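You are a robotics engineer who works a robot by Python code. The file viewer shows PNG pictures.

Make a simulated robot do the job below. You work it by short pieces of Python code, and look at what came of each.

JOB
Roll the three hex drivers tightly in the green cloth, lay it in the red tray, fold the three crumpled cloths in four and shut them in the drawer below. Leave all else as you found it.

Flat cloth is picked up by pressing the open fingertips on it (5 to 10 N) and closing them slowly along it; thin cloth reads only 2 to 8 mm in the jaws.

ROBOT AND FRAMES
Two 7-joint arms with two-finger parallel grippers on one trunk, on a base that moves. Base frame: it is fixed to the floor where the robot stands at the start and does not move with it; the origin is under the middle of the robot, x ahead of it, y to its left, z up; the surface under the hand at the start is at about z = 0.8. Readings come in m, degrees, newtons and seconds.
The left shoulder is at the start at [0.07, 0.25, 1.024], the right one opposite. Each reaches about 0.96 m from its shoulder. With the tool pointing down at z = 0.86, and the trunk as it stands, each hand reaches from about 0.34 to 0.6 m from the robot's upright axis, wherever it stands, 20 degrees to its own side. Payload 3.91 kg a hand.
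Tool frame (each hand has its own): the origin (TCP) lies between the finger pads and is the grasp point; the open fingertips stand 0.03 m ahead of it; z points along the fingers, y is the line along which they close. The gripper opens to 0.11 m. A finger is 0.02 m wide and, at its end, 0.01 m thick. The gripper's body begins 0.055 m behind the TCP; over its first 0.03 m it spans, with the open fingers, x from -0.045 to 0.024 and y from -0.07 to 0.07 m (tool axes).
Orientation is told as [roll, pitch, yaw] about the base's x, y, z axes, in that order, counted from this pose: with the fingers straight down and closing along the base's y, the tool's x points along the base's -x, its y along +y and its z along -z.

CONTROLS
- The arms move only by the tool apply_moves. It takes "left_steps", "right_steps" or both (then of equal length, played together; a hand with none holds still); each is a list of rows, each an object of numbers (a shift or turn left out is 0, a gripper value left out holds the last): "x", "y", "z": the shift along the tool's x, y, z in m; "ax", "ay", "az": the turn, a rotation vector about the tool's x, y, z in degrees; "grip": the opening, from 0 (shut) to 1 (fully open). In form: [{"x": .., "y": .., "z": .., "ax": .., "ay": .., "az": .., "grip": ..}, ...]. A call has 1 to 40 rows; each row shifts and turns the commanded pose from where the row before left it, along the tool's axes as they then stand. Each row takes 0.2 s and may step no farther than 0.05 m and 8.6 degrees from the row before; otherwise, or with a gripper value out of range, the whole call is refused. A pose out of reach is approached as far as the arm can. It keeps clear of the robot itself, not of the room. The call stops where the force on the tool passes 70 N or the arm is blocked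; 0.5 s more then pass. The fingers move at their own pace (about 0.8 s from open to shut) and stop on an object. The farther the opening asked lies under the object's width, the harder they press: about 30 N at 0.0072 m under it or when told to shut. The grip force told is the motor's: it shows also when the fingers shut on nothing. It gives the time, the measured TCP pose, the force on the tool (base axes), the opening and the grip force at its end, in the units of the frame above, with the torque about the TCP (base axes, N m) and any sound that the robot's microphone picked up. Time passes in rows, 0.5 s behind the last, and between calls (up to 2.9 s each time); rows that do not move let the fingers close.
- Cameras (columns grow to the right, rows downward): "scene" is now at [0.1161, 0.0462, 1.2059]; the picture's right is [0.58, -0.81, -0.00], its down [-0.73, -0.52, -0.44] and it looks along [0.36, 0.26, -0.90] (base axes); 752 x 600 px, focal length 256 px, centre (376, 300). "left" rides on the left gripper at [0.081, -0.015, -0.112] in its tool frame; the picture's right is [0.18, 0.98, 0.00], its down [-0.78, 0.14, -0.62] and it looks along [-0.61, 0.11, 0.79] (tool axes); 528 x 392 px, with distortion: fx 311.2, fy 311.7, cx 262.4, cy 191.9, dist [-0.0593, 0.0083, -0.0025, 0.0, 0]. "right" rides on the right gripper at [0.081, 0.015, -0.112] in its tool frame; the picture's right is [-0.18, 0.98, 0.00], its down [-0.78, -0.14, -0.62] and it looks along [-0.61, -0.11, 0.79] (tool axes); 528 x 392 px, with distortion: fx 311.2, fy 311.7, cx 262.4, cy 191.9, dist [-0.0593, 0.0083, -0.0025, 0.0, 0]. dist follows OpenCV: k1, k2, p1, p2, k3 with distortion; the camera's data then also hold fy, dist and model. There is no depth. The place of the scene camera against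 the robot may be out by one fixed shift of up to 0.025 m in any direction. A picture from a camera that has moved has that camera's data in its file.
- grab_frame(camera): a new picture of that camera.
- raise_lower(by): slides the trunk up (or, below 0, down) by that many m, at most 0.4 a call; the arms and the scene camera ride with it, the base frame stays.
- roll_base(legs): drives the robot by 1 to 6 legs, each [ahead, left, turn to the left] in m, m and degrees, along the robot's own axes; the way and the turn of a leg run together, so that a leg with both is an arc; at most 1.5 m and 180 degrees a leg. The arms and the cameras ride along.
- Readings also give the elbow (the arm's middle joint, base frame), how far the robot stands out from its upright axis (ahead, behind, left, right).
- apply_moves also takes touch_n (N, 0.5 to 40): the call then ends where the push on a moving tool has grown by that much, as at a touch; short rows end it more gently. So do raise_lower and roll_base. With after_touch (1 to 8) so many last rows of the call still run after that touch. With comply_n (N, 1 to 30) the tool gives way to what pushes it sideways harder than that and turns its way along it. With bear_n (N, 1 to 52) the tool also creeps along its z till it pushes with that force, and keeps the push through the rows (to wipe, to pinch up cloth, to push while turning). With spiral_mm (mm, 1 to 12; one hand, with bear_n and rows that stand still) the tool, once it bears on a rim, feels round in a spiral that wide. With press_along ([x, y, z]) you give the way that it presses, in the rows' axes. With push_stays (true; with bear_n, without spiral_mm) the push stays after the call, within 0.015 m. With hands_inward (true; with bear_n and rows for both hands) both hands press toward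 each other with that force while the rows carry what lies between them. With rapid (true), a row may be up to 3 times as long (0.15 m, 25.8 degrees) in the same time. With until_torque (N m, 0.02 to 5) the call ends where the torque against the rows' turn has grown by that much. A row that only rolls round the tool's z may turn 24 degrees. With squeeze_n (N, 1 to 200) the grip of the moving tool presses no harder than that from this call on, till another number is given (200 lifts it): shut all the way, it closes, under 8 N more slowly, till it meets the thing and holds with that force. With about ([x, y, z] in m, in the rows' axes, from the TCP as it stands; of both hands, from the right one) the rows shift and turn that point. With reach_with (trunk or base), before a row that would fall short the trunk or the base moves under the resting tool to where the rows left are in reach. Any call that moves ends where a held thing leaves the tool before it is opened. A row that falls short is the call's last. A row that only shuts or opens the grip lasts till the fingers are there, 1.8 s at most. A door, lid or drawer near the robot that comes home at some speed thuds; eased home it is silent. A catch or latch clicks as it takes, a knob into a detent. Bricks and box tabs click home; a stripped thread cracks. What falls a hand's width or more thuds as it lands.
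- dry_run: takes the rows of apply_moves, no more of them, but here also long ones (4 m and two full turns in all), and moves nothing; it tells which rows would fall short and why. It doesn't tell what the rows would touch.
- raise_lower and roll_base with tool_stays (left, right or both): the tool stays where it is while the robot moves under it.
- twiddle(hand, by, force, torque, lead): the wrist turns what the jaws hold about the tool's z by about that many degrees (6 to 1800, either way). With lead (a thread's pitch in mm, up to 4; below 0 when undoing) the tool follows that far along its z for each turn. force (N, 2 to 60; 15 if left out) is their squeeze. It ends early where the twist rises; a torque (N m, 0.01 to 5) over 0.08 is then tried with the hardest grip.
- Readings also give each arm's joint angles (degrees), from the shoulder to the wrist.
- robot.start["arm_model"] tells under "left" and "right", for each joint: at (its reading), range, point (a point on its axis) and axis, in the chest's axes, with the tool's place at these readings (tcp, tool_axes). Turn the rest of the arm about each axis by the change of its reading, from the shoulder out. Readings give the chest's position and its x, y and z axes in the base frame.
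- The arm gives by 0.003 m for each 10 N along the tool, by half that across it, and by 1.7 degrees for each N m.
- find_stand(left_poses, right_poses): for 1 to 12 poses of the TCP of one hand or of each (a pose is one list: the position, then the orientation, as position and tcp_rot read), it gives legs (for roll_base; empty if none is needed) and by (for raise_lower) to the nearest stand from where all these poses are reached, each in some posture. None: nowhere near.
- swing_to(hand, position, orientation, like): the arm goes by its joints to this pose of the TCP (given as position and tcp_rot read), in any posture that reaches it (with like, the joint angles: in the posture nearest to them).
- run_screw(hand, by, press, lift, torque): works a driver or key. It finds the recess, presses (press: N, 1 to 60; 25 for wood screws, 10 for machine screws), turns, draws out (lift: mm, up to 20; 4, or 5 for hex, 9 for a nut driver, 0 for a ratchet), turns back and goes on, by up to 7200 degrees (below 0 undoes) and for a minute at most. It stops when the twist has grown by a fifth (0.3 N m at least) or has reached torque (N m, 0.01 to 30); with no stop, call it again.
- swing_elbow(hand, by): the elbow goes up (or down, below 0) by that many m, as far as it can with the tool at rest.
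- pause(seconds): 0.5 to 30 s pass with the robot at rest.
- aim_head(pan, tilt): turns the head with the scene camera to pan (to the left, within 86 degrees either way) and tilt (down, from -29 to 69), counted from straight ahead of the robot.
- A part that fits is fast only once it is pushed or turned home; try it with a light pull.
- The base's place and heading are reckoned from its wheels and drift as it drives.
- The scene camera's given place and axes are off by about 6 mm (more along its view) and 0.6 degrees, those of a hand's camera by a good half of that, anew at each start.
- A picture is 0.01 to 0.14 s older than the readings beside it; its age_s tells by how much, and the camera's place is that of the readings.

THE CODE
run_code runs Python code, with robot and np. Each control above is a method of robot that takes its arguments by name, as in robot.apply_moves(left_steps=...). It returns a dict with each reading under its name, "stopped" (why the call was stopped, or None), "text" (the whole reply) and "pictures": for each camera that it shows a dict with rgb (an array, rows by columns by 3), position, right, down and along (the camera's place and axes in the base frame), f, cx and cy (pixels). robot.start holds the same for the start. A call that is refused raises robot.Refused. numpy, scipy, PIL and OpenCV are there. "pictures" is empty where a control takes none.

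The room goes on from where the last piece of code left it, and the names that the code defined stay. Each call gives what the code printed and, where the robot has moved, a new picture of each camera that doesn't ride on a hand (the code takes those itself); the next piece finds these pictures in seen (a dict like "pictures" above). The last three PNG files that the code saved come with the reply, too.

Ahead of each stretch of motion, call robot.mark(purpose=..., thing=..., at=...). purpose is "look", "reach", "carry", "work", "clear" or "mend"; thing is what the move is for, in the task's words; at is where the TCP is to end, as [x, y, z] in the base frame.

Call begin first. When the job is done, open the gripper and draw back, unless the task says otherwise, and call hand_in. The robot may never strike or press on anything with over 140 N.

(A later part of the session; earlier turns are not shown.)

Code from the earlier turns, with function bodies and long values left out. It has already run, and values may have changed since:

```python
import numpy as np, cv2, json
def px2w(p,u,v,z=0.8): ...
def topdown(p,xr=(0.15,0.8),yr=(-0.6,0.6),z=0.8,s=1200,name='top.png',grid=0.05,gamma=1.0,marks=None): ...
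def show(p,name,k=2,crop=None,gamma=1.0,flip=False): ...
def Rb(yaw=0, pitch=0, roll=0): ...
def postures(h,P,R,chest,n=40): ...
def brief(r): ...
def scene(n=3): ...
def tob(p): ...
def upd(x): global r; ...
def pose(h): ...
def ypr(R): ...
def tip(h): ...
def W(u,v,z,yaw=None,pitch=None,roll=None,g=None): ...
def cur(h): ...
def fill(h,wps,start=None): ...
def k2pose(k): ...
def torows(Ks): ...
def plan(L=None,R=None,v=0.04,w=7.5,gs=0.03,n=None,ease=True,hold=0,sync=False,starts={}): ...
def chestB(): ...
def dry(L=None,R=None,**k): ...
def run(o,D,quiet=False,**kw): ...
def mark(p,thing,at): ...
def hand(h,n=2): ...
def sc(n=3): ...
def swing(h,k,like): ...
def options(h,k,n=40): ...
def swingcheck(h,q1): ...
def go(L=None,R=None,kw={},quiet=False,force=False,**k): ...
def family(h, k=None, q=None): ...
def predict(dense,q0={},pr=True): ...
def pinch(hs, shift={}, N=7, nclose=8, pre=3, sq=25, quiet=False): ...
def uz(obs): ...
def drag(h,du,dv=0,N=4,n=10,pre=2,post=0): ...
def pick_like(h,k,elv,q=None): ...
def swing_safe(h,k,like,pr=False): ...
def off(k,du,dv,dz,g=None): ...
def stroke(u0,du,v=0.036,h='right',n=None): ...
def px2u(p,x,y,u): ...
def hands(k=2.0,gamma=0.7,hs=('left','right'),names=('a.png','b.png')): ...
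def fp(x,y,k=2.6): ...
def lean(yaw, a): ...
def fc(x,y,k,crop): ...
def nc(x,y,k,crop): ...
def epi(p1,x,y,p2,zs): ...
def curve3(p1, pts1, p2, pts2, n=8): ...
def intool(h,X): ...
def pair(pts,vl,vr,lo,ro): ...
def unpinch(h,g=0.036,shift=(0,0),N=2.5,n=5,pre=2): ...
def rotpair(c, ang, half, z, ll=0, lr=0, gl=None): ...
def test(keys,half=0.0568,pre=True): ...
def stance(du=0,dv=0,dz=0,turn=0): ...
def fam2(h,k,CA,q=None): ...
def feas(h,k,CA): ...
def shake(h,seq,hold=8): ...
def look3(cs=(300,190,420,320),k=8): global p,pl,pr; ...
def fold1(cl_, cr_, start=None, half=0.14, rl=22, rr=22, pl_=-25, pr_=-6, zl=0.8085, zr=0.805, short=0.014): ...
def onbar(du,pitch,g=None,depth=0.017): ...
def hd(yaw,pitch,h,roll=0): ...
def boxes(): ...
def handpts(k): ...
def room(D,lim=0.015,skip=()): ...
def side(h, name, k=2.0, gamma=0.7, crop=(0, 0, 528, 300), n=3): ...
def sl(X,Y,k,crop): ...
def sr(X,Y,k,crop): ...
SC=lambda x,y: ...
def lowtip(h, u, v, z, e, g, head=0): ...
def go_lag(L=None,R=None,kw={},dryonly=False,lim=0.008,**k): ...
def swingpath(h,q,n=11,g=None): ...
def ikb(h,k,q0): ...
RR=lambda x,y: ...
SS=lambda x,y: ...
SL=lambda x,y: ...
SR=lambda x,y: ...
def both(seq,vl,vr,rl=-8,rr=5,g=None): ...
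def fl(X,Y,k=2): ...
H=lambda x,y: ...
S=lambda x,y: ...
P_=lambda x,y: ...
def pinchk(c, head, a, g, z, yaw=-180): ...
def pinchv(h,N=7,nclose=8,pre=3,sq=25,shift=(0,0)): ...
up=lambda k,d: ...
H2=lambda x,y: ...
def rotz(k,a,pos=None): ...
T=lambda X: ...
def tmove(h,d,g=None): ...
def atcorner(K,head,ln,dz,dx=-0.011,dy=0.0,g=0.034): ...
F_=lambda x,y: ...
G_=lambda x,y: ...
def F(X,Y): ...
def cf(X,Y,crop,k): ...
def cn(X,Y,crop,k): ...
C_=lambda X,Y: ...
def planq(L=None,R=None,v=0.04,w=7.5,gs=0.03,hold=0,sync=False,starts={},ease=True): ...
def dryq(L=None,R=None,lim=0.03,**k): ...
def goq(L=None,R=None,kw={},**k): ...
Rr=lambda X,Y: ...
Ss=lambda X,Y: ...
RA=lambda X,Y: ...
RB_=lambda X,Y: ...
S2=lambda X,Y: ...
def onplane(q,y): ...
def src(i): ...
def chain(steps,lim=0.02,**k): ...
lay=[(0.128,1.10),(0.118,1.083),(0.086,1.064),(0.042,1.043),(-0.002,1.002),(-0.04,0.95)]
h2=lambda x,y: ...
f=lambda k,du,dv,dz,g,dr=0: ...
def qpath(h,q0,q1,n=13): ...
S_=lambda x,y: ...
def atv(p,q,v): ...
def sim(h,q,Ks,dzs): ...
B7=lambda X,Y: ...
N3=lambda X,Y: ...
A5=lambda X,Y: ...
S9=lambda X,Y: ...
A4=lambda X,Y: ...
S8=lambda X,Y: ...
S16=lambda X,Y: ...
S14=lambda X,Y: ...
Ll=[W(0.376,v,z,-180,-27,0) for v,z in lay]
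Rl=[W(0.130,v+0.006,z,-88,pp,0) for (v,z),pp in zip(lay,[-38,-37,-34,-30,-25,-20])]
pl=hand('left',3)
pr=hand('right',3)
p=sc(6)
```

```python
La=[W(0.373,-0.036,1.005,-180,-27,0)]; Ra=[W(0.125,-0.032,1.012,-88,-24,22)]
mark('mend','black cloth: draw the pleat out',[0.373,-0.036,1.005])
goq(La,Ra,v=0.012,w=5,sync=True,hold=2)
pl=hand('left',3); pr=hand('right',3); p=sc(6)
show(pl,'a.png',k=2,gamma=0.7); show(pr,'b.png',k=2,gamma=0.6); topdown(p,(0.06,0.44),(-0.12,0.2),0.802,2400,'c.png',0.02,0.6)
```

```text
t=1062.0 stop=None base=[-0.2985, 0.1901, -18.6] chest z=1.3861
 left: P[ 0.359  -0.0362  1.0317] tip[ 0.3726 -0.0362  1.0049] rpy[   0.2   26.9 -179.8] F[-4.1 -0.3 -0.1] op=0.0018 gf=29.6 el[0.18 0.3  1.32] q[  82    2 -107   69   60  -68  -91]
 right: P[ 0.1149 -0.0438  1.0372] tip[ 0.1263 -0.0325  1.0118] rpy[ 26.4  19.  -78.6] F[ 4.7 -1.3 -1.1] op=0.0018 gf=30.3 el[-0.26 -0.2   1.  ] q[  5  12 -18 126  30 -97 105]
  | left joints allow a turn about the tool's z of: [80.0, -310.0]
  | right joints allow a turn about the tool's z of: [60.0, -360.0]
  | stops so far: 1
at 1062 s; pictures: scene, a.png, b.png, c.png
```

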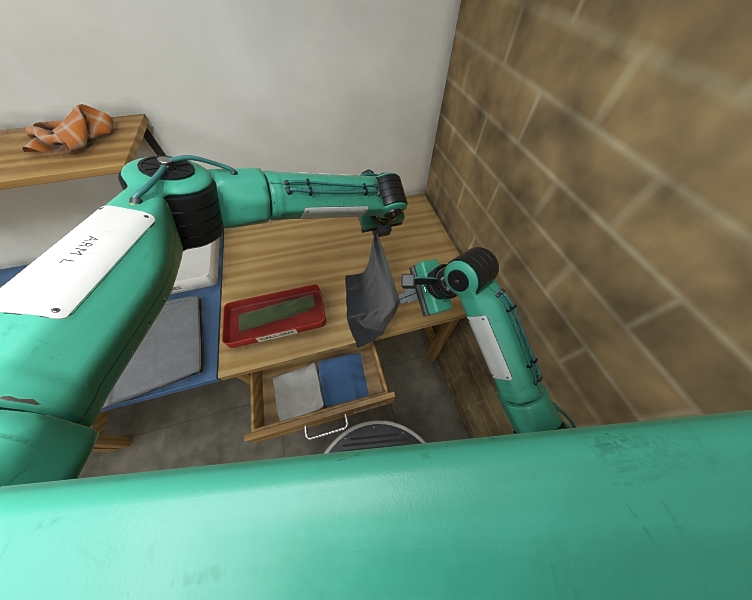

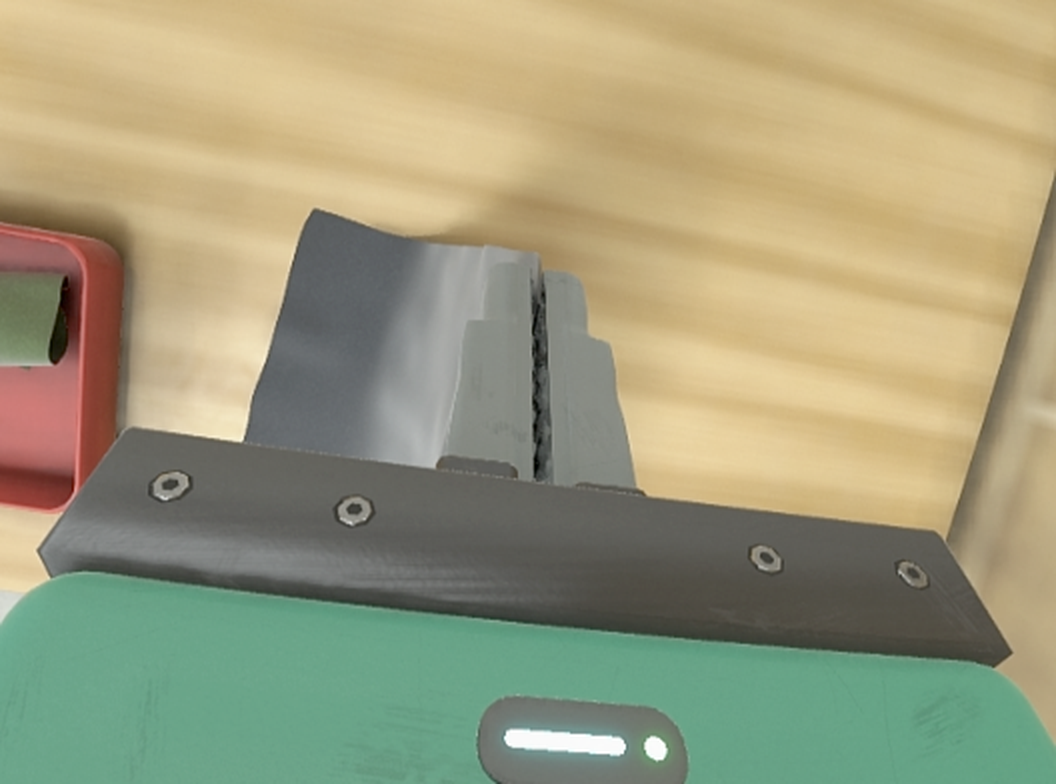

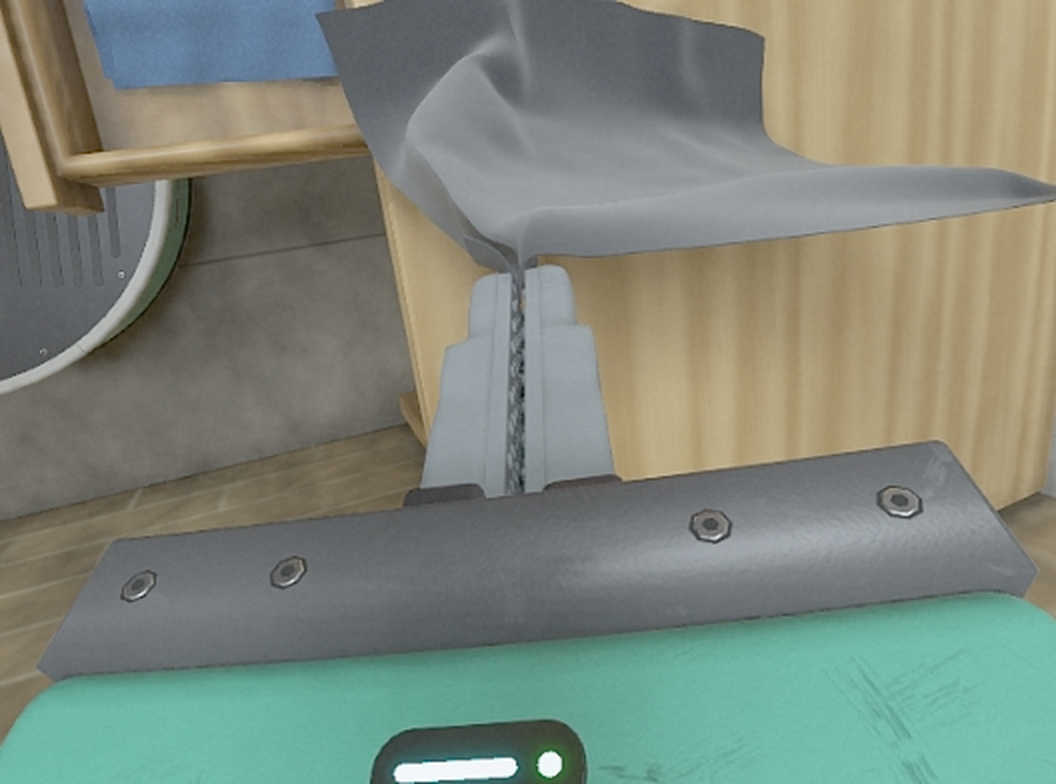

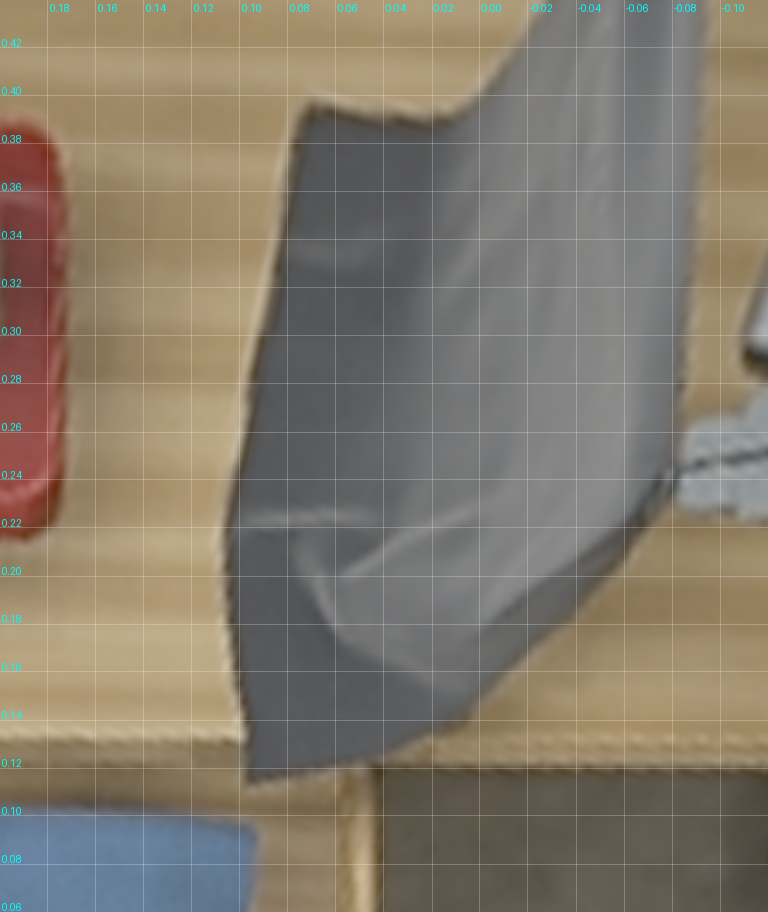

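```python
La=[W(0.368,-0.034,1.003,-180,-27,0)]; Ra=[W(0.1245,-0.057,1.022,-88,-24,30)]
o,D=dryq(La,Ra,v=0.01,w=5,sync=True)
mark('mend','black cloth: draw the pleat out',[0.1245,-0.057,1.022])
goq(La,Ra,v=0.01,w=5,sync=True,hold=2)
pl=hand('left',3); pr=hand('right',3); p=sc(6)
show(pr,'b.png',k=2,gamma=0.6); topdown(p,(0.06,0.44),(-0.12,0.2),0.802,2400,'c.png',0.02,0.6)
```

```text
5 rows: every row is in reach
 model left err 0.0 elbow v 0.3 0.3 zmin 1.32 j6 68 end [0.18 0.3  1.32] [  82.    3. -107.   69.   59.  -68.  -91.]
 model right err 0.0001 elbow v -0.21 -0.2 zmin 1.0 j6 97 end [-0.26 -0.21  1.  ] [  5.  13. -11. 124.  43. -96. 101.]
  shelf distance 0.401
  left {}
  right {}
  hands apart 0.094 4
t=1063.6 stop=None base=[-0.2985, 0.1901, -18.6] chest z=1.3861
 left: P[ 0.3539 -0.0343  1.0305] tip[ 0.3675 -0.0344  1.0037] rpy[   0.2   26.9 -179.9] F[-3.9 -0.5  0.2] op=0.0018 gf=29.6 el[0.18 0.31 1.32] q[  82    3 -107   70   59  -68  -90]
 right: P[ 0.1127 -0.0712  1.045 ] tip[ 0.1233 -0.0561  1.0213] rpy[ 28.1  26.3 -74.8] F[ 4.6 -1.  -1.6] op=0.0018 gf=30.2 el[-0.27 -0.21  1.  ] q[  4  13 -10 124  43 -96 100]
  | left joints allow a turn about the tool's z of: [80.0, -310.0]
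  | right joints allow a turn about the tool's z of: [80.0, -310.0]
  | stops so far: 1
at 1064 s; pictures: scene, b.png, c.png
```

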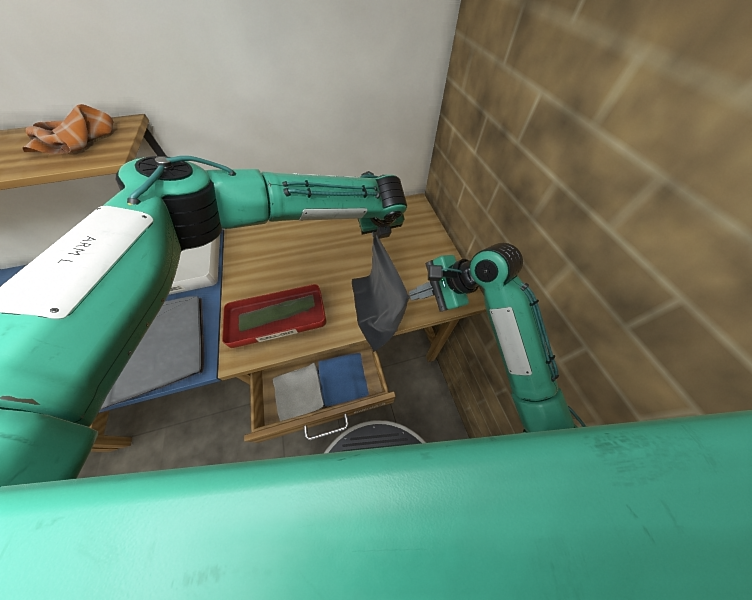

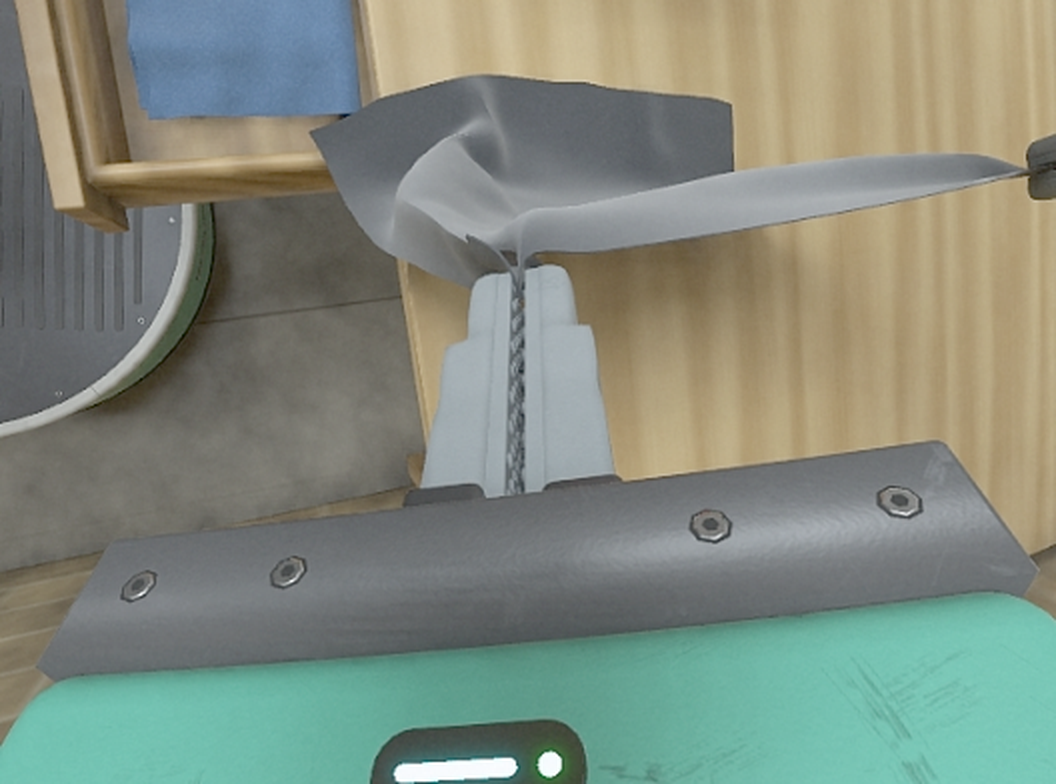

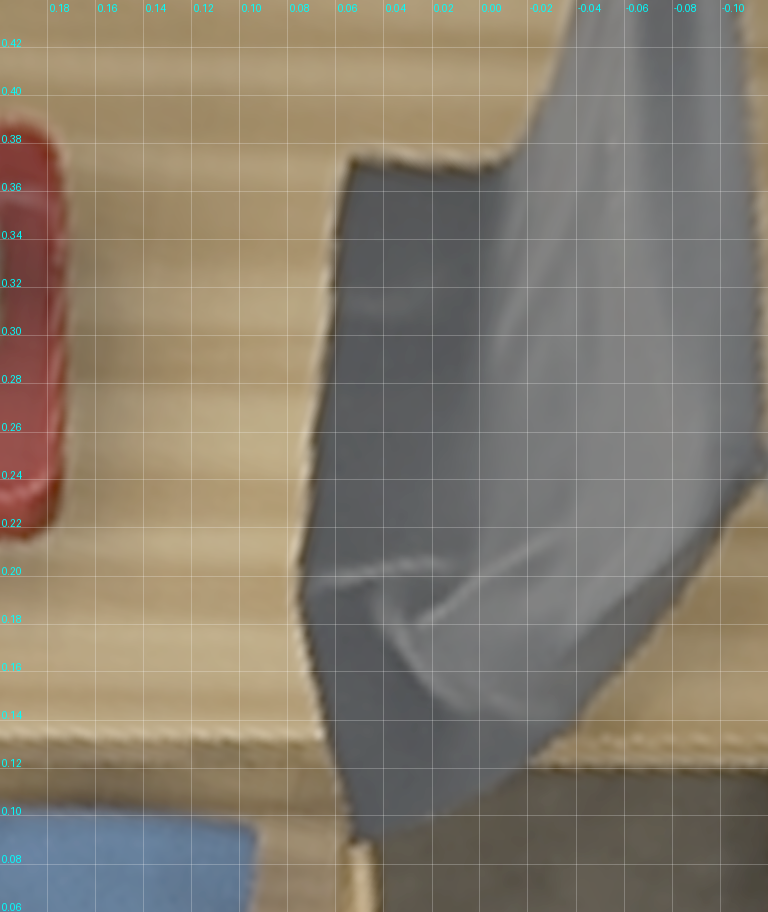

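```python
for pt,rr_ in ((-30,-45),(-35,-60),(-45,-65),(-20,-60)):
    La=[W(0.374,0.02,1.06,-180,-27,0),W(0.382,0.09,1.10,-180,-27,0),W(0.384,0.135,1.11,-180,-27,0)]
    Ra=[W(0.130,0.015,1.07,-88,-26,0),W(0.138,0.095,1.10,-88,pt,rr_*0.6),W(0.140,0.142,1.11,-88,pt,rr_)]
    lay2=[(0.13,1.085),(0.09,1.064),(0.046,1.043),(0.002,1.002),(-0.036,0.95)]
    Lb=[W(0.382,v,z,-180,-27,0) for v,z in lay2]; Rb_=[W(0.138,v+0.008,z,-88,pt,rr_) for v,z in lay2]
    print('#### ',pt,rr_, k2pose(np.array(Ra[-1][:6]+[0.]))[1].round(2).T.tolist())
    chain([('up',La,Ra),('down',Lb,Rb_)],v=0.018)
```

```text
####  -30 -45 [[0.32, 0.71, -0.63], [0.88, 0.02, 0.48], [0.35, -0.71, -0.61]]
== up 16
 model left err 0.0002 elbow v 0.3 0.48 zmin 1.32 j6 71 end [0.18 0.48 1.4 ] [  92.   28. -105.   94.   63.  -71.  -96.]
 model right err 0.0584 elbow v -0.21 0.03 zmin 1.0 j6 114 end [-0.19  0.03  1.03] [  10.  -22.  -54.   99.  -67. -114.  109.]
  shelf distance 0.362
  left {}
  right {}
  hands apart 0.093 3
== down 16
 model left err 0.0002 elbow v 0.29 0.48 zmin 1.29 j6 71 end [0.17 0.29 1.29] [  77.    0. -108.   61.   57.  -63.  -94.]
 model right err 0.0584 elbow v -0.05 0.03 zmin 0.99 j6 114 end [-0.25 -0.05  0.99] [   3.   -9.  -40.   99.  -60. -102.  115.]
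  shelf distance 0.356
  left {}
  right {}
  hands apart 0.108 0
####  -35 -60 [[0.47, 0.5, -0.73], [0.84, 0.02, 0.55], [0.29, -0.87, -0.41]]
== up 16
 model left err 0.0002 elbow v 0.3 0.48 zmin 1.32 j6 71 end [0.18 0.48 1.4 ] [  92.   28. -105.   94.   63.  -71.  -96.]
 model right err 0.1358 elbow v -0.28 -0.02 zmin 1.0 j6 114 end [ 0.09 -0.02  1.39] [  92.  -22. -119.   72.   73. -114.  171.]
 GUARD ['right elbow at wall']
  shelf distance 0.362
  left {}
  right {}
  hands apart 0.091 4
== down 16
 model left err 0.0002 elbow v 0.29 0.48 zmin 1.29 j6 71 end [0.17 0.29 1.29] [  77.    0. -108.   61.   57.  -63.  -94.]
 model right err 0.1389 elbow v -0.21 -0.02 zmin 1.14 j6 114 end [ 0.   -0.21  1.14] [  52.    9. -100.   83.   13. -114.  171.]
  shelf distance 0.356
  left {}
  right {}
  hands apart 0.109 0
####  -45 -65 [[0.62, 0.42, -0.67], [0.73, 0.01, 0.68], [0.3, -0.91, -0.3]]
== up 17
 model left err 0.0002 elbow v 0.3 0.48 zmin 1.32 j6 71 end [0.18 0.48 1.4 ] [  92.   28. -105.   94.   63.  -71.  -96.]
 model right err 0.176 elbow v -0.28 -0.02 zmin 1.0 j6 114 end [ 0.09 -0.02  1.37] [  88.  -22. -119.   68.   63. -114.  171.]
 GUARD ['right elbow at wall']
  shelf distance 0.362
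  left {}
  right {}
  hands apart 0.088 4
== down 16
 model left err 0.0002 elbow v 0.29 0.48 zmin 1.29 j6 71 end [0.17 0.29 1.29] [  77.    0. -108.   61.   57.  -63.  -94.]
 model right err 0.1761 elbow v -0.05 -0.0 zmin 1.0 j6 114 end [-0.23 -0.05  1.  ] [   7.   -9.  -46.   84.  -75. -109.  136.]
  shelf distance 0.356
  left {}
  right {}
  hands apart 0.113 0
####  -20 -60 [[0.26, 0.5, -0.83], [0.95, 0.02, 0.31], [0.17, -0.87, -0.47]]
== up 16
 model left err 0.0002 elbow v 0.3 0.48 zmin 1.32 j6 71 end [0.18 0.48 1.4 ] [  92.   28. -105.   94.   63.  -71.  -96.]
 model right err 0.0861 elbow v -0.28 -0.02 zmin 1.0 j6 114 end [ 0.09 -0.02  1.41] [  96.  -22. -120.   76.   86. -114.  171.]
 GUARD ['right elbow at wall']
  shelf distance 0.362
  left {}
  right {}
  hands apart 0.087 10
== down 16
 model left err 0.0002 elbow v 0.29 0.48 zmin 1.29 j6 71 end [0.17 0.29 1.29] [  77.    0. -108.   61.   57.  -63.  -94.]
 model right err 0.0873 elbow v -0.16 -0.02 zmin 1.24 j6 114 end [ 0.07 -0.16  1.24] [  69.   -1. -118.   79.   51. -114.  171.]
  shelf distance 0.356
  left {}
  right {}
  hands apart 0.097 0
at 1064 s; pictures: none, as the robot has not moved
```

```python
for pt in (-55,-65):
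    La=[W(0.374,0.02,1.06,-180,-27,0),W(0.382,0.09,1.10,-180,-27,0),W(0.384,0.135,1.11,-180,-27,0)]
    Ra=[W(0.130,0.015,1.07,-62,-36,14),W(0.138,0.095,1.10,-28,pt*0.85,4),W(0.140,0.142,1.11,0,pt,0)]
    lay2=[(0.13,1.085),(0.09,1.064),(0.046,1.043),(0.002,1.002),(-0.036,0.95)]
    Lb=[W(0.382,v,z,-180,-27,0) for v,z in lay2]; Rb_=[W(0.138,v+0.008,z,0,pt,0) for v,z in lay2]
    L,R,n=fold1((0.385,0.10),(0.138,0.105),half=0.144,rl=16,rr=15,pl_=-22,pr_=-42,zl=0.815,zr=0.81,short=0.02)
    print('#### ',pt)
    chain([('up',La,Ra),('down',Lb,Rb_),('fold',L,R)],v=0.018)
```

```text
####  -55
== up 16
 model left err 0.0002 elbow v 0.3 0.48 zmin 1.32 j6 71 end [0.18 0.48 1.4 ] [  92.   28. -105.   94.   63.  -71.  -96.]
 model right err 0.0002 elbow v -0.22 -0.19 zmin 1.0 j6 105 end [-0.06 -0.19  1.07] [  37.    7.  -77.  124.  -14. -105.   65.]
  shelf distance 0.362
  left {}
  right {}
  hands apart 0.095 0
== down 16
 model left err 0.0002 elbow v 0.29 0.48 zmin 1.29 j6 71 end [0.17 0.29 1.29] [  77.    0. -108.   61.   57.  -63.  -94.]
 model right err 0.0002 elbow v -0.37 -0.19 zmin 1.06 j6 105 end [-0.19 -0.37  1.09] [ 27.  37. -79. 121. -19. -72.  78.]
 GUARD ['right elbow at wall']
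  shelf distance 0.356
  left {}
  right {}
  hands apart 0.164 16
== fold 13
 model left err 0.0001 elbow v 0.29 0.41 zmin 1.22 j6 63 end [0.15 0.41 1.22] [  65.   17. -108.   63.   57.  -34. -106.]
 model right err 0.0001 elbow v -0.37 -0.2 zmin 1.02 j6 86 end [-0.15 -0.2   1.02] [ 24.  10. -83.  90. -19. -86.  80.]
  shelf distance 0.364
  left {'body/tray': (0.0198, 13), 'fingers/bench': (0.008, 13)}
  right {'fingers/bench': (0.0007, 13)}
  hands apart 0.164 0
####  -65
== up 17
 model left err 0.0002 elbow v 0.3 0.48 zmin 1.32 j6 71 end [0.18 0.48 1.4 ] [  92.   28. -105.   94.   63.  -71.  -96.]
 model right err 0.0001 elbow v -0.22 -0.19 zmin 1.0 j6 98 end [-0.09 -0.19  1.05] [ 33.   9. -80. 124. -28. -98.  64.]
  shelf distance 0.362
  left {}
  right {}
  hands apart 0.095 1
== down 16
 model left err 0.0002 elbow v 0.29 0.48 zmin 1.29 j6 71 end [0.17 0.29 1.29] [  77.    0. -108.   61.   57.  -63.  -94.]
 model right err 0.0001 elbow v -0.37 -0.19 zmin 1.05 j6 98 end [-0.2  -0.37  1.09] [ 25.  38. -81. 119. -35. -69.  85.]
 GUARD ['right elbow at wall']
  shelf distance 0.356
  left {}
  right {}
  hands apart 0.165 16
== fold 14
 model left err 0.0001 elbow v 0.29 0.41 zmin 1.22 j6 63 end [0.15 0.41 1.22] [  65.   17. -108.   63.   57.  -34. -106.]
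 model right err 0.0001 elbow v -0.37 -0.2 zmin 1.03 j6 87 end [-0.14 -0.2   1.03] [ 25.  10. -83.  90. -18. -86.  80.]
  shelf distance 0.364
  left {'body/tray': (0.0198, 14), 'fingers/bench': (0.008, 14)}
  right {'fingers/bench': (0.0007, 14)}
  hands apart 0.165 0
at 1064 s; pictures: none, as the robot has not moved
```

```python
import io,contextlib
La=[W(0.374,0.02,1.06,-180,-27,0),W(0.382,0.09,1.10,-180,-27,0),W(0.384,0.135,1.11,-180,-27,0)]
lay2=[(0.13,1.085),(0.09,1.064),(0.046,1.043),(0.002,1.002),(-0.036,0.95)]
Lb=[W(0.382,v,z,-180,-27,0) for v,z in lay2]
Ra=[W(0.130,0.015,1.07,-62,-36,14),W(0.138,0.095,1.10,-28,-47,4),W(0.140,0.142,1.11,0,-55,0)]
o,D=planq(None,Ra,v=0.018); r=predict(D,pr=False); qtop=r['right']
for q,el in family('right',D['right'][-1],qtop): 
    for rr_ in (0,-12):
        Rb_=[W(0.138,v+0.008,z,0,-55,rr_*f) for (v,z),f in zip(lay2,(0,0.25,0.5,0.8,1))]
        o2,D2=planq(None,Rb_,starts={'right':D['right'][-1]},v=0.018)
        s=sim('right',q,D2['right'],[0]*99)
        print(q.round(),el.round(2),rr_,'min elbow v',min(a[1][1] for a in s).round(3),'err',round(max(a[2] for a in s),4),s[-1][0].round())
```

```text
[-12. -22. -46. 124. -43. -73.  12.] [-0.33  0.06  1.03] 0 min elbow v -0.107 err 0.0001 [-16.   2. -24. 121. -18. -52.  15.]
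[-12. -22. -46. 124. -43. -73.  12.] [-0.33  0.06  1.03] -12 min elbow v -0.06 err 0.0001 [-17.  -4. -27. 118. -39. -55.  23.]
[-10. -20. -47. 124. -42. -76.  15.] [-0.32  0.04  1.02] 0 min elbow v -0.127 err 0.0001 [-15.   5. -26. 121. -19. -53.  19.]
[-10. -20. -47. 124. -42. -76.  15.] [-0.32  0.04  1.02] -12 min elbow v -0.082 err 0.0001 [-16.  -1. -29. 118. -39. -57.  27.]
[ -5. -15. -49. 124. -40. -80.  20.] [-0.3   0.01  1.  ] 0 min elbow v -0.164 err 0.0001 [-12.  10. -31. 121. -20. -55.  27.]
[ -5. -15. -49. 124. -40. -80.  20.] [-0.3   0.01  1.  ] -12 min elbow v -0.122 err 0.0001 [-12.   4. -34. 118. -38. -61.  33.]
[  0. -11. -52. 124. -38. -85.  25.] [-0.27 -0.03  1.  ] 0 min elbow v -0.201 err 0.0001 [ -9.  15. -35. 121. -21. -57.  34.]
[  0. -11. -52. 124. -38. -85.  25.] [-0.27 -0.03  1.  ] -12 min elbow v -0.161 err 0.0001 [ -9.   9. -39. 118. -38. -65.  39.]
[  5.  -8. -55. 124. -35. -89.  31.] [-0.24 -0.06  0.99] 0 min elbow v -0.236 err 0.0001 [ -5.  20. -40. 121. -22. -59.  41.]
[  5.  -8. -55. 124. -35. -89.  31.] [-0.24 -0.06  0.99] -12 min elbow v -0.197 err 0.0001 [ -4.  14. -44. 118. -36. -69.  45.]
[ 11.  -4. -58. 124. -32. -92.  36.] [-0.21 -0.08  1.  ] 0 min elbow v -0.268 err 0.0001 [ -1.  24. -46. 121. -22. -62.  48.]
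[ 11.  -4. -58. 124. -32. -92.  36.] [-0.21 -0.08  1.  ] -12 min elbow v -0.23 err 0.0001 [  0.  18. -49. 118. -35. -73.  51.]
[ 16.  -1. -62. 124. -29. -96.  42.] [-0.18 -0.11  1.  ] 0 min elbow v -0.297 err 0.0001 [  4.  28. -52. 121. -22. -64.  54.]
[ 16.  -1. -62. 124. -29. -96.  42.] [-0.18 -0.11  1.  ] -12 min elbow v -0.258 err 0.0001 [  5.  22. -55. 118. -33. -77.  56.]
[ 21.   1. -65. 124. -26. -99.  47.] [-0.15 -0.13  1.01] 0 min elbow v -0.321 err 0.0001 [ 10.  32. -58. 121. -21. -66.  61.]
[ 21.   1. -65. 124. -26. -99.  47.] [-0.15 -0.13  1.01] -12 min elbow v -0.282 err 0.0001 [ 11.  25. -61. 118. -31. -80.  62.]
[  26.    4.  -69.  124.  -22. -101.   53.] [-0.12 -0.16  1.03] 0 min elbow v -0.341 err 0.0001 [ 15.  34. -65. 121. -21. -69.  66.]
[  26.    4.  -69.  124.  -22. -101.   53.] [-0.12 -0.16  1.03] -12 min elbow v -0.302 err 0.0001 [ 16.  28. -68. 118. -28. -83.  67.]
[  32.    5.  -73.  124.  -18. -103.   59.] [-0.09 -0.17  1.05] 0 min elbow v -0.356 err 0.0001 [ 21.  36. -72. 121. -20. -71.  72.]
[  32.    5.  -73.  124.  -18. -103.   59.] [-0.09 -0.17  1.05] -12 min elbow v -0.318 err 0.0001 [ 22.  29. -74. 118. -26. -86.  72.]
[  37.    7.  -77.  124.  -14. -105.   65.] [-0.07 -0.19  1.07] 0 min elbow v -0.368 err 0.0002 [ 27.  37. -79. 121. -19. -72.  77.]
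[  37.    7.  -77.  124.  -14. -105.   65.] [-0.07 -0.19  1.07] -12 min elbow v -0.33 err 0.0002 [ 28.  30. -80. 118. -23. -88.  77.]
[  42.    8.  -81.  124.  -10. -106.   70.] [-0.04 -0.2   1.09] 0 min elbow v -0.377 err 0.0001 [ 33.  38. -86. 121. -18. -74.  83.]
[  42.    8.  -81.  124.  -10. -106.   70.] [-0.04 -0.2   1.09] -12 min elbow v -0.338 err 0.0001 [ 34.  31. -87. 118. -21. -90.  82.]
[  48.    8.  -85.  124.   -6. -107.   76.] [-0.02 -0.21  1.12] 0 min elbow v -0.382 err 0.0001 [ 40.  38. -92. 121. -17. -76.  88.]
[  48.    8.  -85.  124.   -6. -107.   76.] [-0.02 -0.21  1.12] -12 min elbow v -0.343 err 0.0001 [ 40.  31. -93. 118. -18. -92.  87.]
[  53.    9.  -89.  124.   -1. -107.   82.] [ 0.01 -0.21  1.15] 0 min elbow v -0.384 err 0.0001 [ 46.  38. -99. 121. -16. -77.  93.]
[  53.    9.  -89.  124.   -1. -107.   82.] [ 0.01 -0.21  1.15] -12 min elbow v -0.345 err 0.0001 [  45.   31. -100.  118.  -15.  -93.   93.]
[  58.    9.  -93.  124.    3. -107.   88.] [ 0.03 -0.22  1.18] 0 min elbow v -0.382 err 0.0001 [  52.   37. -106.  121.  -14.  -78.   98.]
[  58.    9.  -93.  124.    3. -107.   88.] [ 0.03 -0.22  1.18] -12 min elbow v -0.343 err 0.0001 [  51.   29. -106.  118.  -11.  -95.   98.]
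[  64.    8.  -97.  124.    7. -106.   94.] [ 0.04 -0.22  1.21] 0 min elbow v -0.378 err 0.0001 [  58.   35. -113.  121.  -13.  -80.  103.]
[  64.    8.  -97.  124.    7. -106.   94.] [ 0.04 -0.22  1.21] -12 min elbow v -0.337 err 0.0001 [  57.   28. -112.  118.   -8.  -95.  103.]
[  69.    7. -101.  124.   11. -106.  100.] [ 0.06 -0.21  1.24] 0 min elbow v -0.369 err 0.0001 [  63.   33. -119.  121.  -11.  -81.  109.]
[  69.    7. -101.  124.   11. -106.  100.] [ 0.06 -0.21  1.24] -12 min elbow v -0.328 err 0.0001 [  62.   26. -118.  118.   -5.  -96.  109.]
[  74.    6. -105.  124.   16. -104.  106.] [ 0.07 -0.21  1.27] 0 min elbow v -0.357 err 0.0001 [  69.   30. -126.  121.   -9.  -82.  115.]
[  74.    6. -105.  124.   16. -104.  106.] [ 0.07 -0.21  1.27] -12 min elbow v -0.316 err 0.0001 [  67.   23. -124.  118.   -1.  -96.  115.]
[  80.    4. -109.  124.   20. -102.  112.] [ 0.08 -0.2   1.31] 0 min elbow v -0.34 err 0.0001 [  74.   26. -132.  121.   -7.  -83.  121.]
[  80.    4. -109.  124.   20. -102.  112.] [ 0.08 -0.2   1.31] -12 min elbow v -0.299 err 0.0001 [  72.   20. -129.  118.    3.  -96.  121.]
[  85.    2. -113.  124.   23. -100.  118.] [ 0.09 -0.19  1.34] 0 min elbow v -0.318 err 0.0001 [  78.   22. -137.  121.   -5.  -83.  127.]
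[  85.    2. -113.  124.   23. -100.  118.] [ 0.09 -0.19  1.34] -12 min elbow v -0.278 err 0.0001 [  76.   16. -134.  118.    6.  -96.  127.]
[  90.   -0. -117.  124.   27.  -97.  123.] [ 0.1  -0.17  1.38] 0 min elbow v -0.293 err 0.0001 [  82.   18. -142.  121.   -2.  -84.  133.]
[  90.   -0. -117.  124.   27.  -97.  123.] [ 0.1  -0.17  1.38] -12 min elbow v -0.254 err 0.0001 [  80.   12. -139.  118.   10.  -95.  133.]
[  96.   -3. -120.  124.   30.  -94.  129.] [ 0.1  -0.15  1.41] 0 min elbow v -0.272 err 0.0002 [  85.   14. -146.  121.   -1.  -84.  138.]
[  96.   -3. -120.  124.   30.  -94.  129.] [ 0.1  -0.15  1.41] -12 min elbow v -0.225 err 0.0001 [  84.    7. -144.  118.   14.  -94.  139.]
[ 101.   -6. -124.  124.   34.  -91.  135.] [ 0.1  -0.13  1.45] 0 min elbow v -0.272 err 0.0002 [  85.   14. -146.  121.   -1.  -84.  138.]
[ 101.   -6. -124.  124.   34.  -91.  135.] [ 0.1  -0.13  1.45] -12 min elbow v -0.208 err 0.0001 [  86.    4. -146.  118.   16.  -93.  142.]
[ 106.  -10. -127.  124.   36.  -87.  140.] [ 0.09 -0.1   1.48] 0 min elbow v -0.272 err 0.0002 [  85.   14. -146.  121.   -1.  -84.  138.]
[ 106.  -10. -127.  124.   36.  -87.  140.] [ 0.09 -0.1   1.48] -12 min elbow v -0.208 err 0.0001 [  86.    4. -146.  118.   16.  -93.  142.]
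[ 111.  -13. -130.  124.   39.  -83.  145.] [ 0.08 -0.08  1.51] 0 min elbow v -0.272 err 0.0002 [  85.   14. -146.  121.   -1.  -84.  138.]
[ 111.  -13. -130.  124.   39.  -83.  145.] [ 0.08 -0.08  1.51] -12 min elbow v -0.208 err 0.0001 [  86.    4. -146.  118.   16.  -93.  142.]
at 1064 s; pictures: none, as the robot has not moved
```

```python
La=[W(0.374,0.01,1.06,-180,-27,0),W(0.382,0.08,1.10,-180,-27,0),W(0.384,0.13,1.112,-180,-27,0)]
Ra=[W(0.130,0.005,1.068,-62,-36,14),W(0.138,0.085,1.10,-28,-47,4),W(0.140,0.138,1.112,0,-55,0)]
o,D=dryq(La,Ra,v=0.016,w=6.5,sync=True)
print(np.linalg.norm(D['left'][:,:3]-D['right'][:,:3],axis=1).round(4))
mark('mend','black cloth: lift it to lay it anew',[0.384,0.13,1.112])
goq(La,Ra,v=0.016,w=6.5,sync=True,hold=2)
pl=hand('left',3); pr=hand('right',3); p=sc(6)
show(pl,'a.png',k=2,gamma=0.6); show(pr,'b.png',k=2,gamma=0.55,flip=True); show(p,'c.png',k=5,gamma=0.6,crop=(240,180,440,380))
```

```text
18 rows: every row is in reach
 model left err 0.0002 elbow v 0.3 0.47 zmin 1.32 j6 72 end [0.18 0.47 1.4 ] [  92.   27. -105.   94.   64.  -71.  -96.]
 model right err 0.0001 elbow v -0.22 -0.19 zmin 1.0 j6 105 end [-0.07 -0.19  1.07] [  36.    7.  -76.  125.  -14. -105.   64.]
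  shelf distance 0.362
  left {}
  right {}
  hands apart 0.095 0
[0.2458 0.2456 0.2453 0.2449 0.2446 0.2444 0.2442 0.2441 0.244  0.244
 0.244  0.244  0.244  0.2441 0.2441 0.2441 0.2441 0.2441 0.2441]
t=1067.7 stop=None base=[-0.2985, 0.1901, -18.6] chest z=1.386
 left: P[0.3712 0.1319 1.1385] tip[0.3848 0.1318 1.1118] rpy[   0.2   27.  -179.8] F[-3.3 -0.7 -0.2] op=0.0018 gf=29.6 el[0.18 0.48 1.4 ] q[  92   28 -105   94   63  -72  -96]
 right: P[0.1165 0.138  1.1297] tip[0.141  0.138  1.1125] rpy[  0.5 -54.9  -0.6] F[ 4.8 -1.5 -0.5] op=0.0018 gf=29.9 el[-0.07 -0.19  1.07] q[  36    7  -76  126  -15 -105   63]
  | left joints allow a turn about the tool's z of: [80.0, -330.0]
  | right joints allow a turn about the tool's z of: [110.0, -270.0]
  | stops so far: 1
at 1069 s; pictures: scene, a.png, b.png, c.png
```

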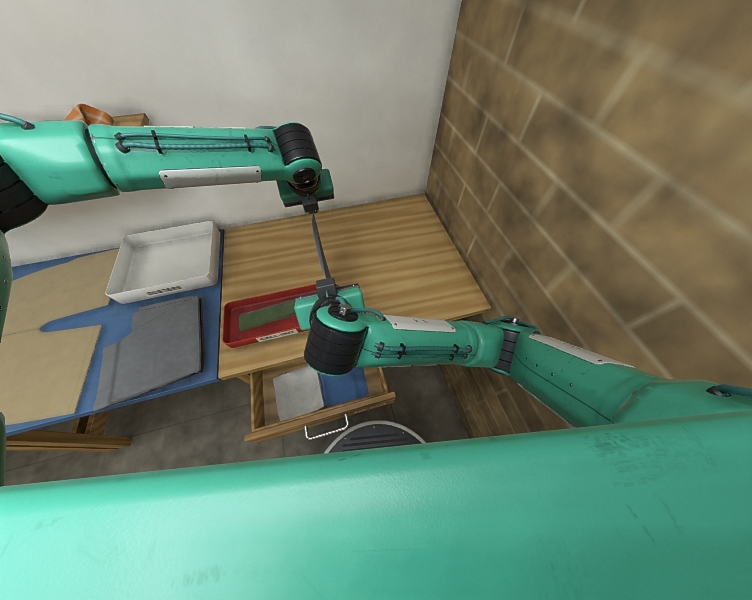

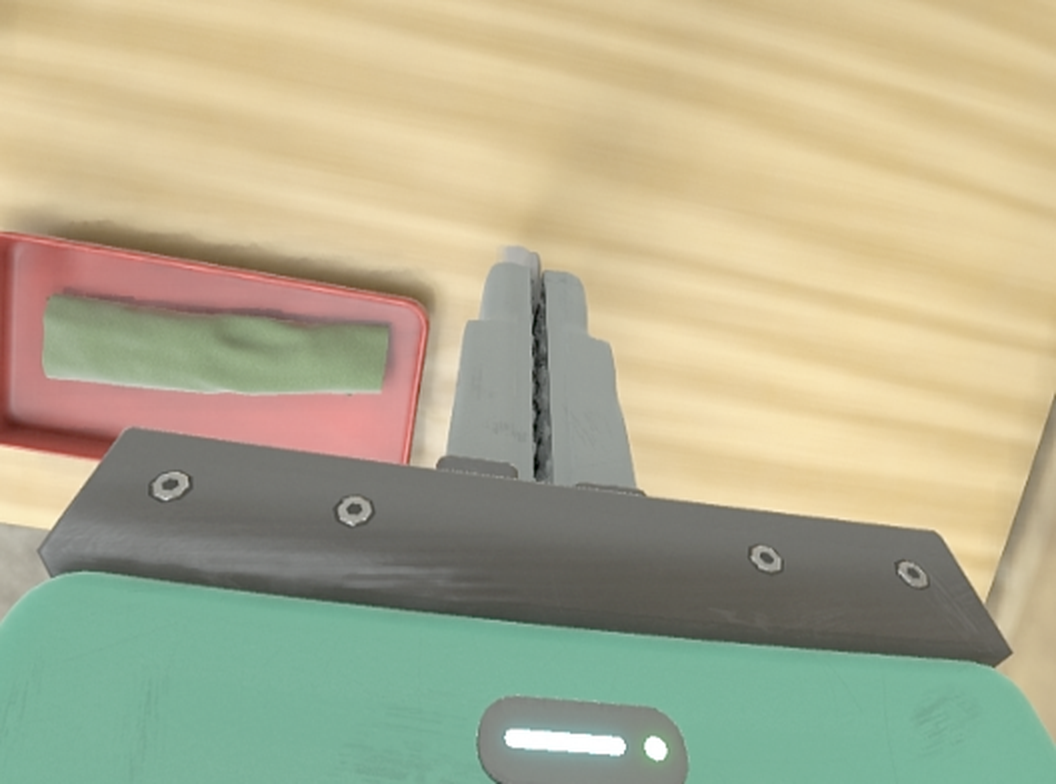

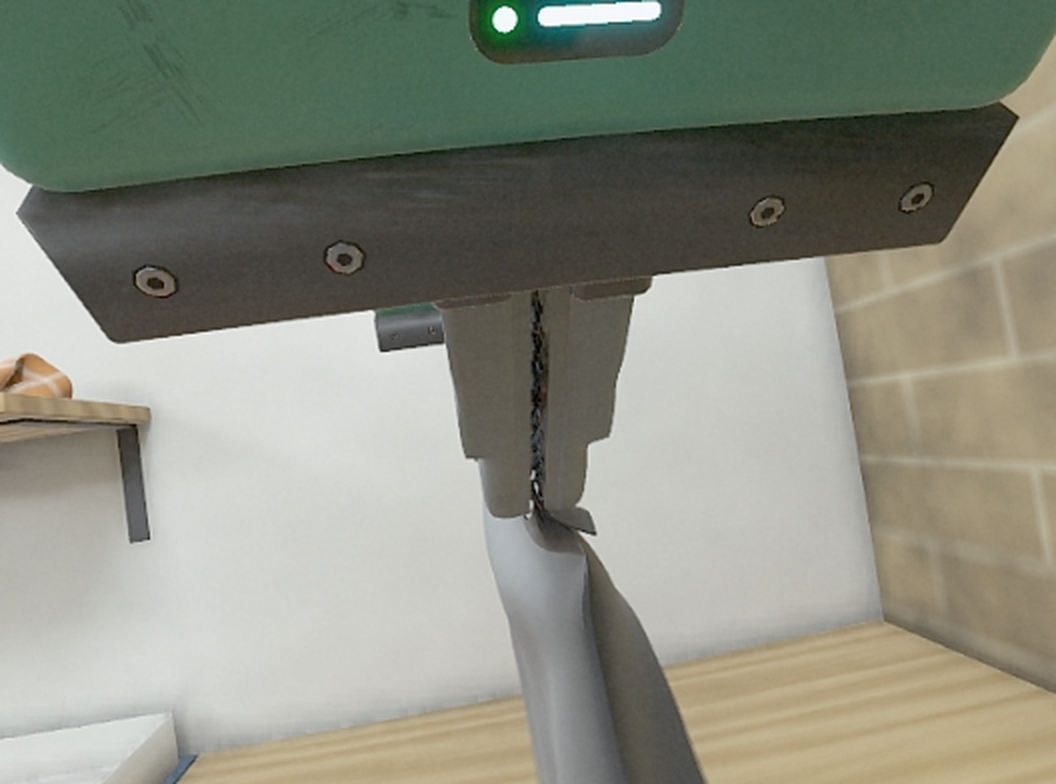

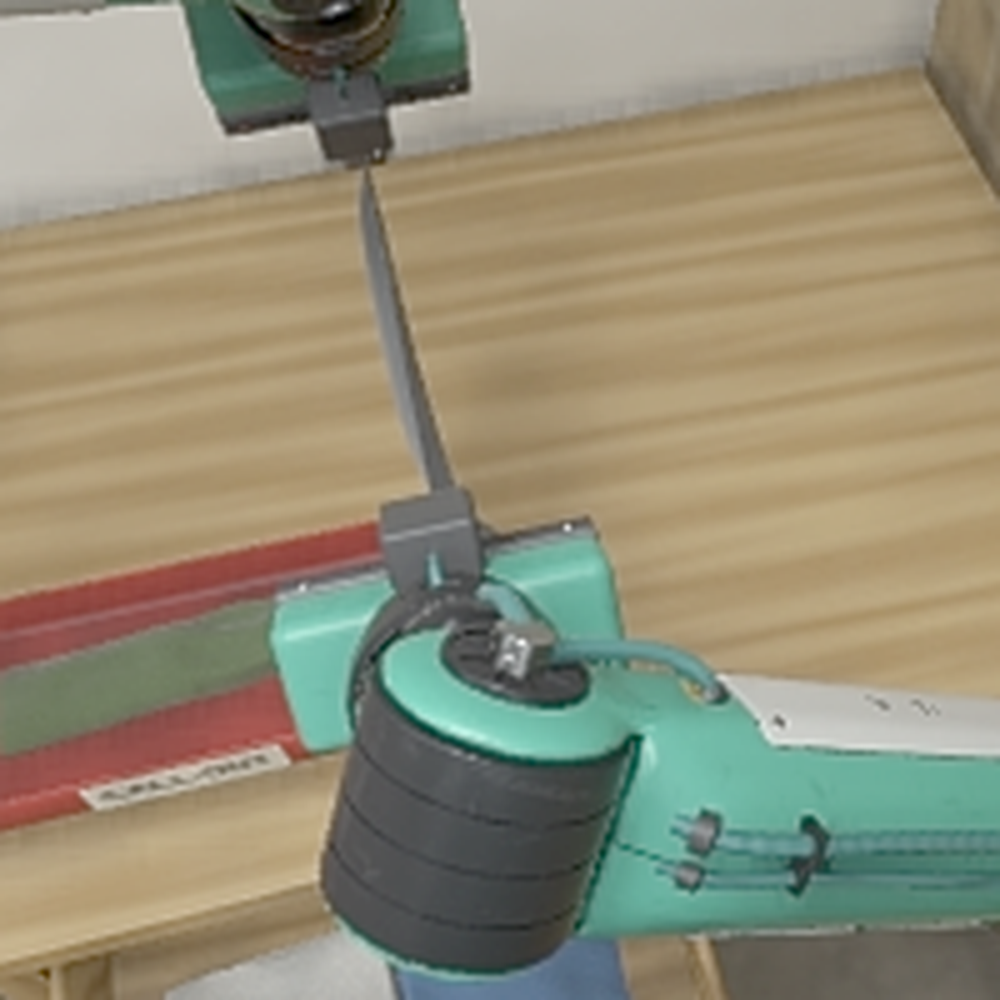

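```python
def pairturn(ths,c0,c1,z,d,rh,rp,lp=-27):
    L=[];R=[]
    for t,h_,p_ in zip(ths,rh,rp):
        f=t/180; c=np.array(c0)*(1-f)+np.array(c1)*f; e=np.array([np.cos(np.radians(t)),np.sin(np.radians(t))])
        L.append(W(*(c+d/2*e),z,*hd(-180,lp,t))); R.append(W(*(c-d/2*e),z,*hd(0,p_,h_)))
    return L,R
ths=[30,60,90,120,150,180]
for hh,pp in ((60,-55),(75,-55),(70,-45)):
    La,Ra=pairturn(ths,(0.263,0.135),(0.25,0.125),1.14,0.242,np.linspace(0,hh,7)[1:],np.linspace(-55,pp,7)[1:])
    lay2=[(0.125,1.10),(0.118,1.083),(0.086,1.064),(0.042,1.043),(-0.002,1.002),(-0.04,0.95)]
    Lb=[W(0.128,v,z,0,27,0) for v,z in lay2]; Rb_=[W(0.370,v+0.008,z,*hd(0,pp,hh)) for v,z in lay2]
    prof=[(-0.044,0.935,0),(-0.03,0.922,0.1),(0.01,0.897,0.35),(0.044,0.862,0.65),(0.07,0.83,0.9),(0.082,0.813,1)]
    Lc=[W(0.122,v,z,0,22,-16*f) for v,z,f in prof]; Rc=[W(0.364,v+0.012,z,*hd(0,pp*(1-f)-12*f,hh*(1-f)+80*f)) for v,z,f in prof]
    print('#### ',hh,pp)
    chain([('turn',La,Ra),('lay',Lb,Rb_),('fold',Lc,Rc)],v=0.02,sync=True)
```

```text
####  60 -55
== turn 26
 model left err 0.0002 elbow v 0.48 0.51 zmin 1.35 j6 110 end [0.17 0.49 1.35] [ 84.  30. -90. 104. 111. -91.  84.]
 model right err 0.0001 elbow v -0.38 -0.19 zmin 1.07 j6 105 end [ 0.02 -0.29  1.22] [ 63.  19. -68.  84.  77. -46. -17.]
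 GUARD ['right elbow at wall']
  shelf distance 0.347
  left {}
  right {}
  hands apart 0.027 26
== lay 15
 model left err 0.0001 elbow v 0.31 0.49 zmin 1.24 j6 91 end [0.16 0.31 1.24] [ 70.   3. -98.  71. 100. -81.  76.]
 model right err 0.0001 elbow v -0.33 -0.28 zmin 1.14 j6 46 end [-0.06 -0.32  1.14] [ 47.  26. -61.  68.  98. -42. -60.]
 GUARD ['right elbow at wall']
  shelf distance 0.349
  left {}
  right {}
  hands apart 0.027 2
== fold 12
 model left err 0.0001 elbow v 0.31 0.46 zmin 1.18 j6 81 end [0.12 0.46 1.18] [  57.   24. -101.   83.   90.  -55.   67.]
 model right err 0.0002 elbow v -0.32 -0.08 zmin 1.14 j6 59 end [ 0.05 -0.08  1.19] [ 59. -11. -85.  21.  79. -59. -60.]
  shelf distance 0.375
  left {'fingers/bench': (0.006, 12)}
  right {'fingers/bench': (0.0099, 12)}
  hands apart 0.027 0
####  75 -55
== turn 26
 model left err 0.0002 elbow v 0.48 0.51 zmin 1.35 j6 110 end [0.17 0.49 1.35] [ 84.  30. -90. 104. 111. -91.  84.]
 model right err 0.0001 elbow v -0.4 -0.19 zmin 1.07 j6 105 end [ 0.03 -0.27  1.23] [ 64.  16. -66.  74.  97. -54. -44.]
 GUARD ['right elbow at wall']
  shelf distance 0.347
  left {}
  right {}
  hands apart 0.046 26
== lay 15
 model left err 0.0001 elbow v 0.31 0.49 zmin 1.24 j6 91 end [0.16 0.31 1.24] [ 70.   3. -98.  71. 100. -81.  76.]
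 model right err 0.0001 elbow v -0.3 -0.26 zmin 1.15 j6 58 end [-0.03 -0.3   1.15] [ 51.  21. -60.  55. 108. -58. -80.]
 GUARD ['right elbow at wall']
  shelf distance 0.349
  left {}
  right {}
  hands apart 0.045 3
== fold 12
 model left err 0.0001 elbow v 0.31 0.46 zmin 1.18 j6 81 end [0.12 0.46 1.18] [  57.   24. -101.   83.   90.  -55.   67.]
 model right err 0.0002 elbow v -0.3 -0.08 zmin 1.15 j6 59 end [ 0.05 -0.08  1.19] [ 59. -11. -86.  21.  80. -59. -60.]
  shelf distance 0.375
  left {'fingers/bench': (0.006, 12)}
  right {'fingers/bench': (0.0099, 12)}
  hands apart 0.045 0
####  70 -45
== turn 26
 model left err 0.0002 elbow v 0.48 0.51 zmin 1.35 j6 110 end [0.17 0.49 1.35] [ 84.  30. -90. 104. 111. -91.  84.]
 model right err 0.0001 elbow v -0.38 -0.19 zmin 1.07 j6 105 end [ 0.04 -0.26  1.23] [ 65.  14. -64.  76.  82. -62. -30.]
 GUARD ['right elbow at wall']
  shelf distance 0.347
  left {}
  right {}
  hands apart 0.039 26
== lay 15
 model left err 0.0001 elbow v 0.31 0.49 zmin 1.24 j6 91 end [0.16 0.31 1.24] [ 70.   3. -98.  71. 100. -81.  76.]
 model right err 0.0001 elbow v -0.3 -0.25 zmin 1.16 j6 62 end [-0.03 -0.3   1.16] [ 51.  22. -60.  62.  92. -57. -62.]
 GUARD ['right elbow at wall']
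  shelf distance 0.349
  left {}
  right {}
  hands apart 0.036 4
== fold 12
 model left err 0.0001 elbow v 0.31 0.46 zmin 1.18 j6 81 end [0.12 0.46 1.18] [  57.   24. -101.   83.   90.  -55.   67.]
 model right err 0.0002 elbow v -0.3 -0.08 zmin 1.15 j6 61 end [ 0.04 -0.08  1.18] [ 58. -11. -79.  21.  73. -60. -60.]
  shelf distance 0.375
  left {'fingers/bench': (0.006, 12)}
  right {'fingers/bench': (0.0099, 12)}
  hands apart 0.036 0
at 1069 s; pictures: none, as the robot has not moved
```

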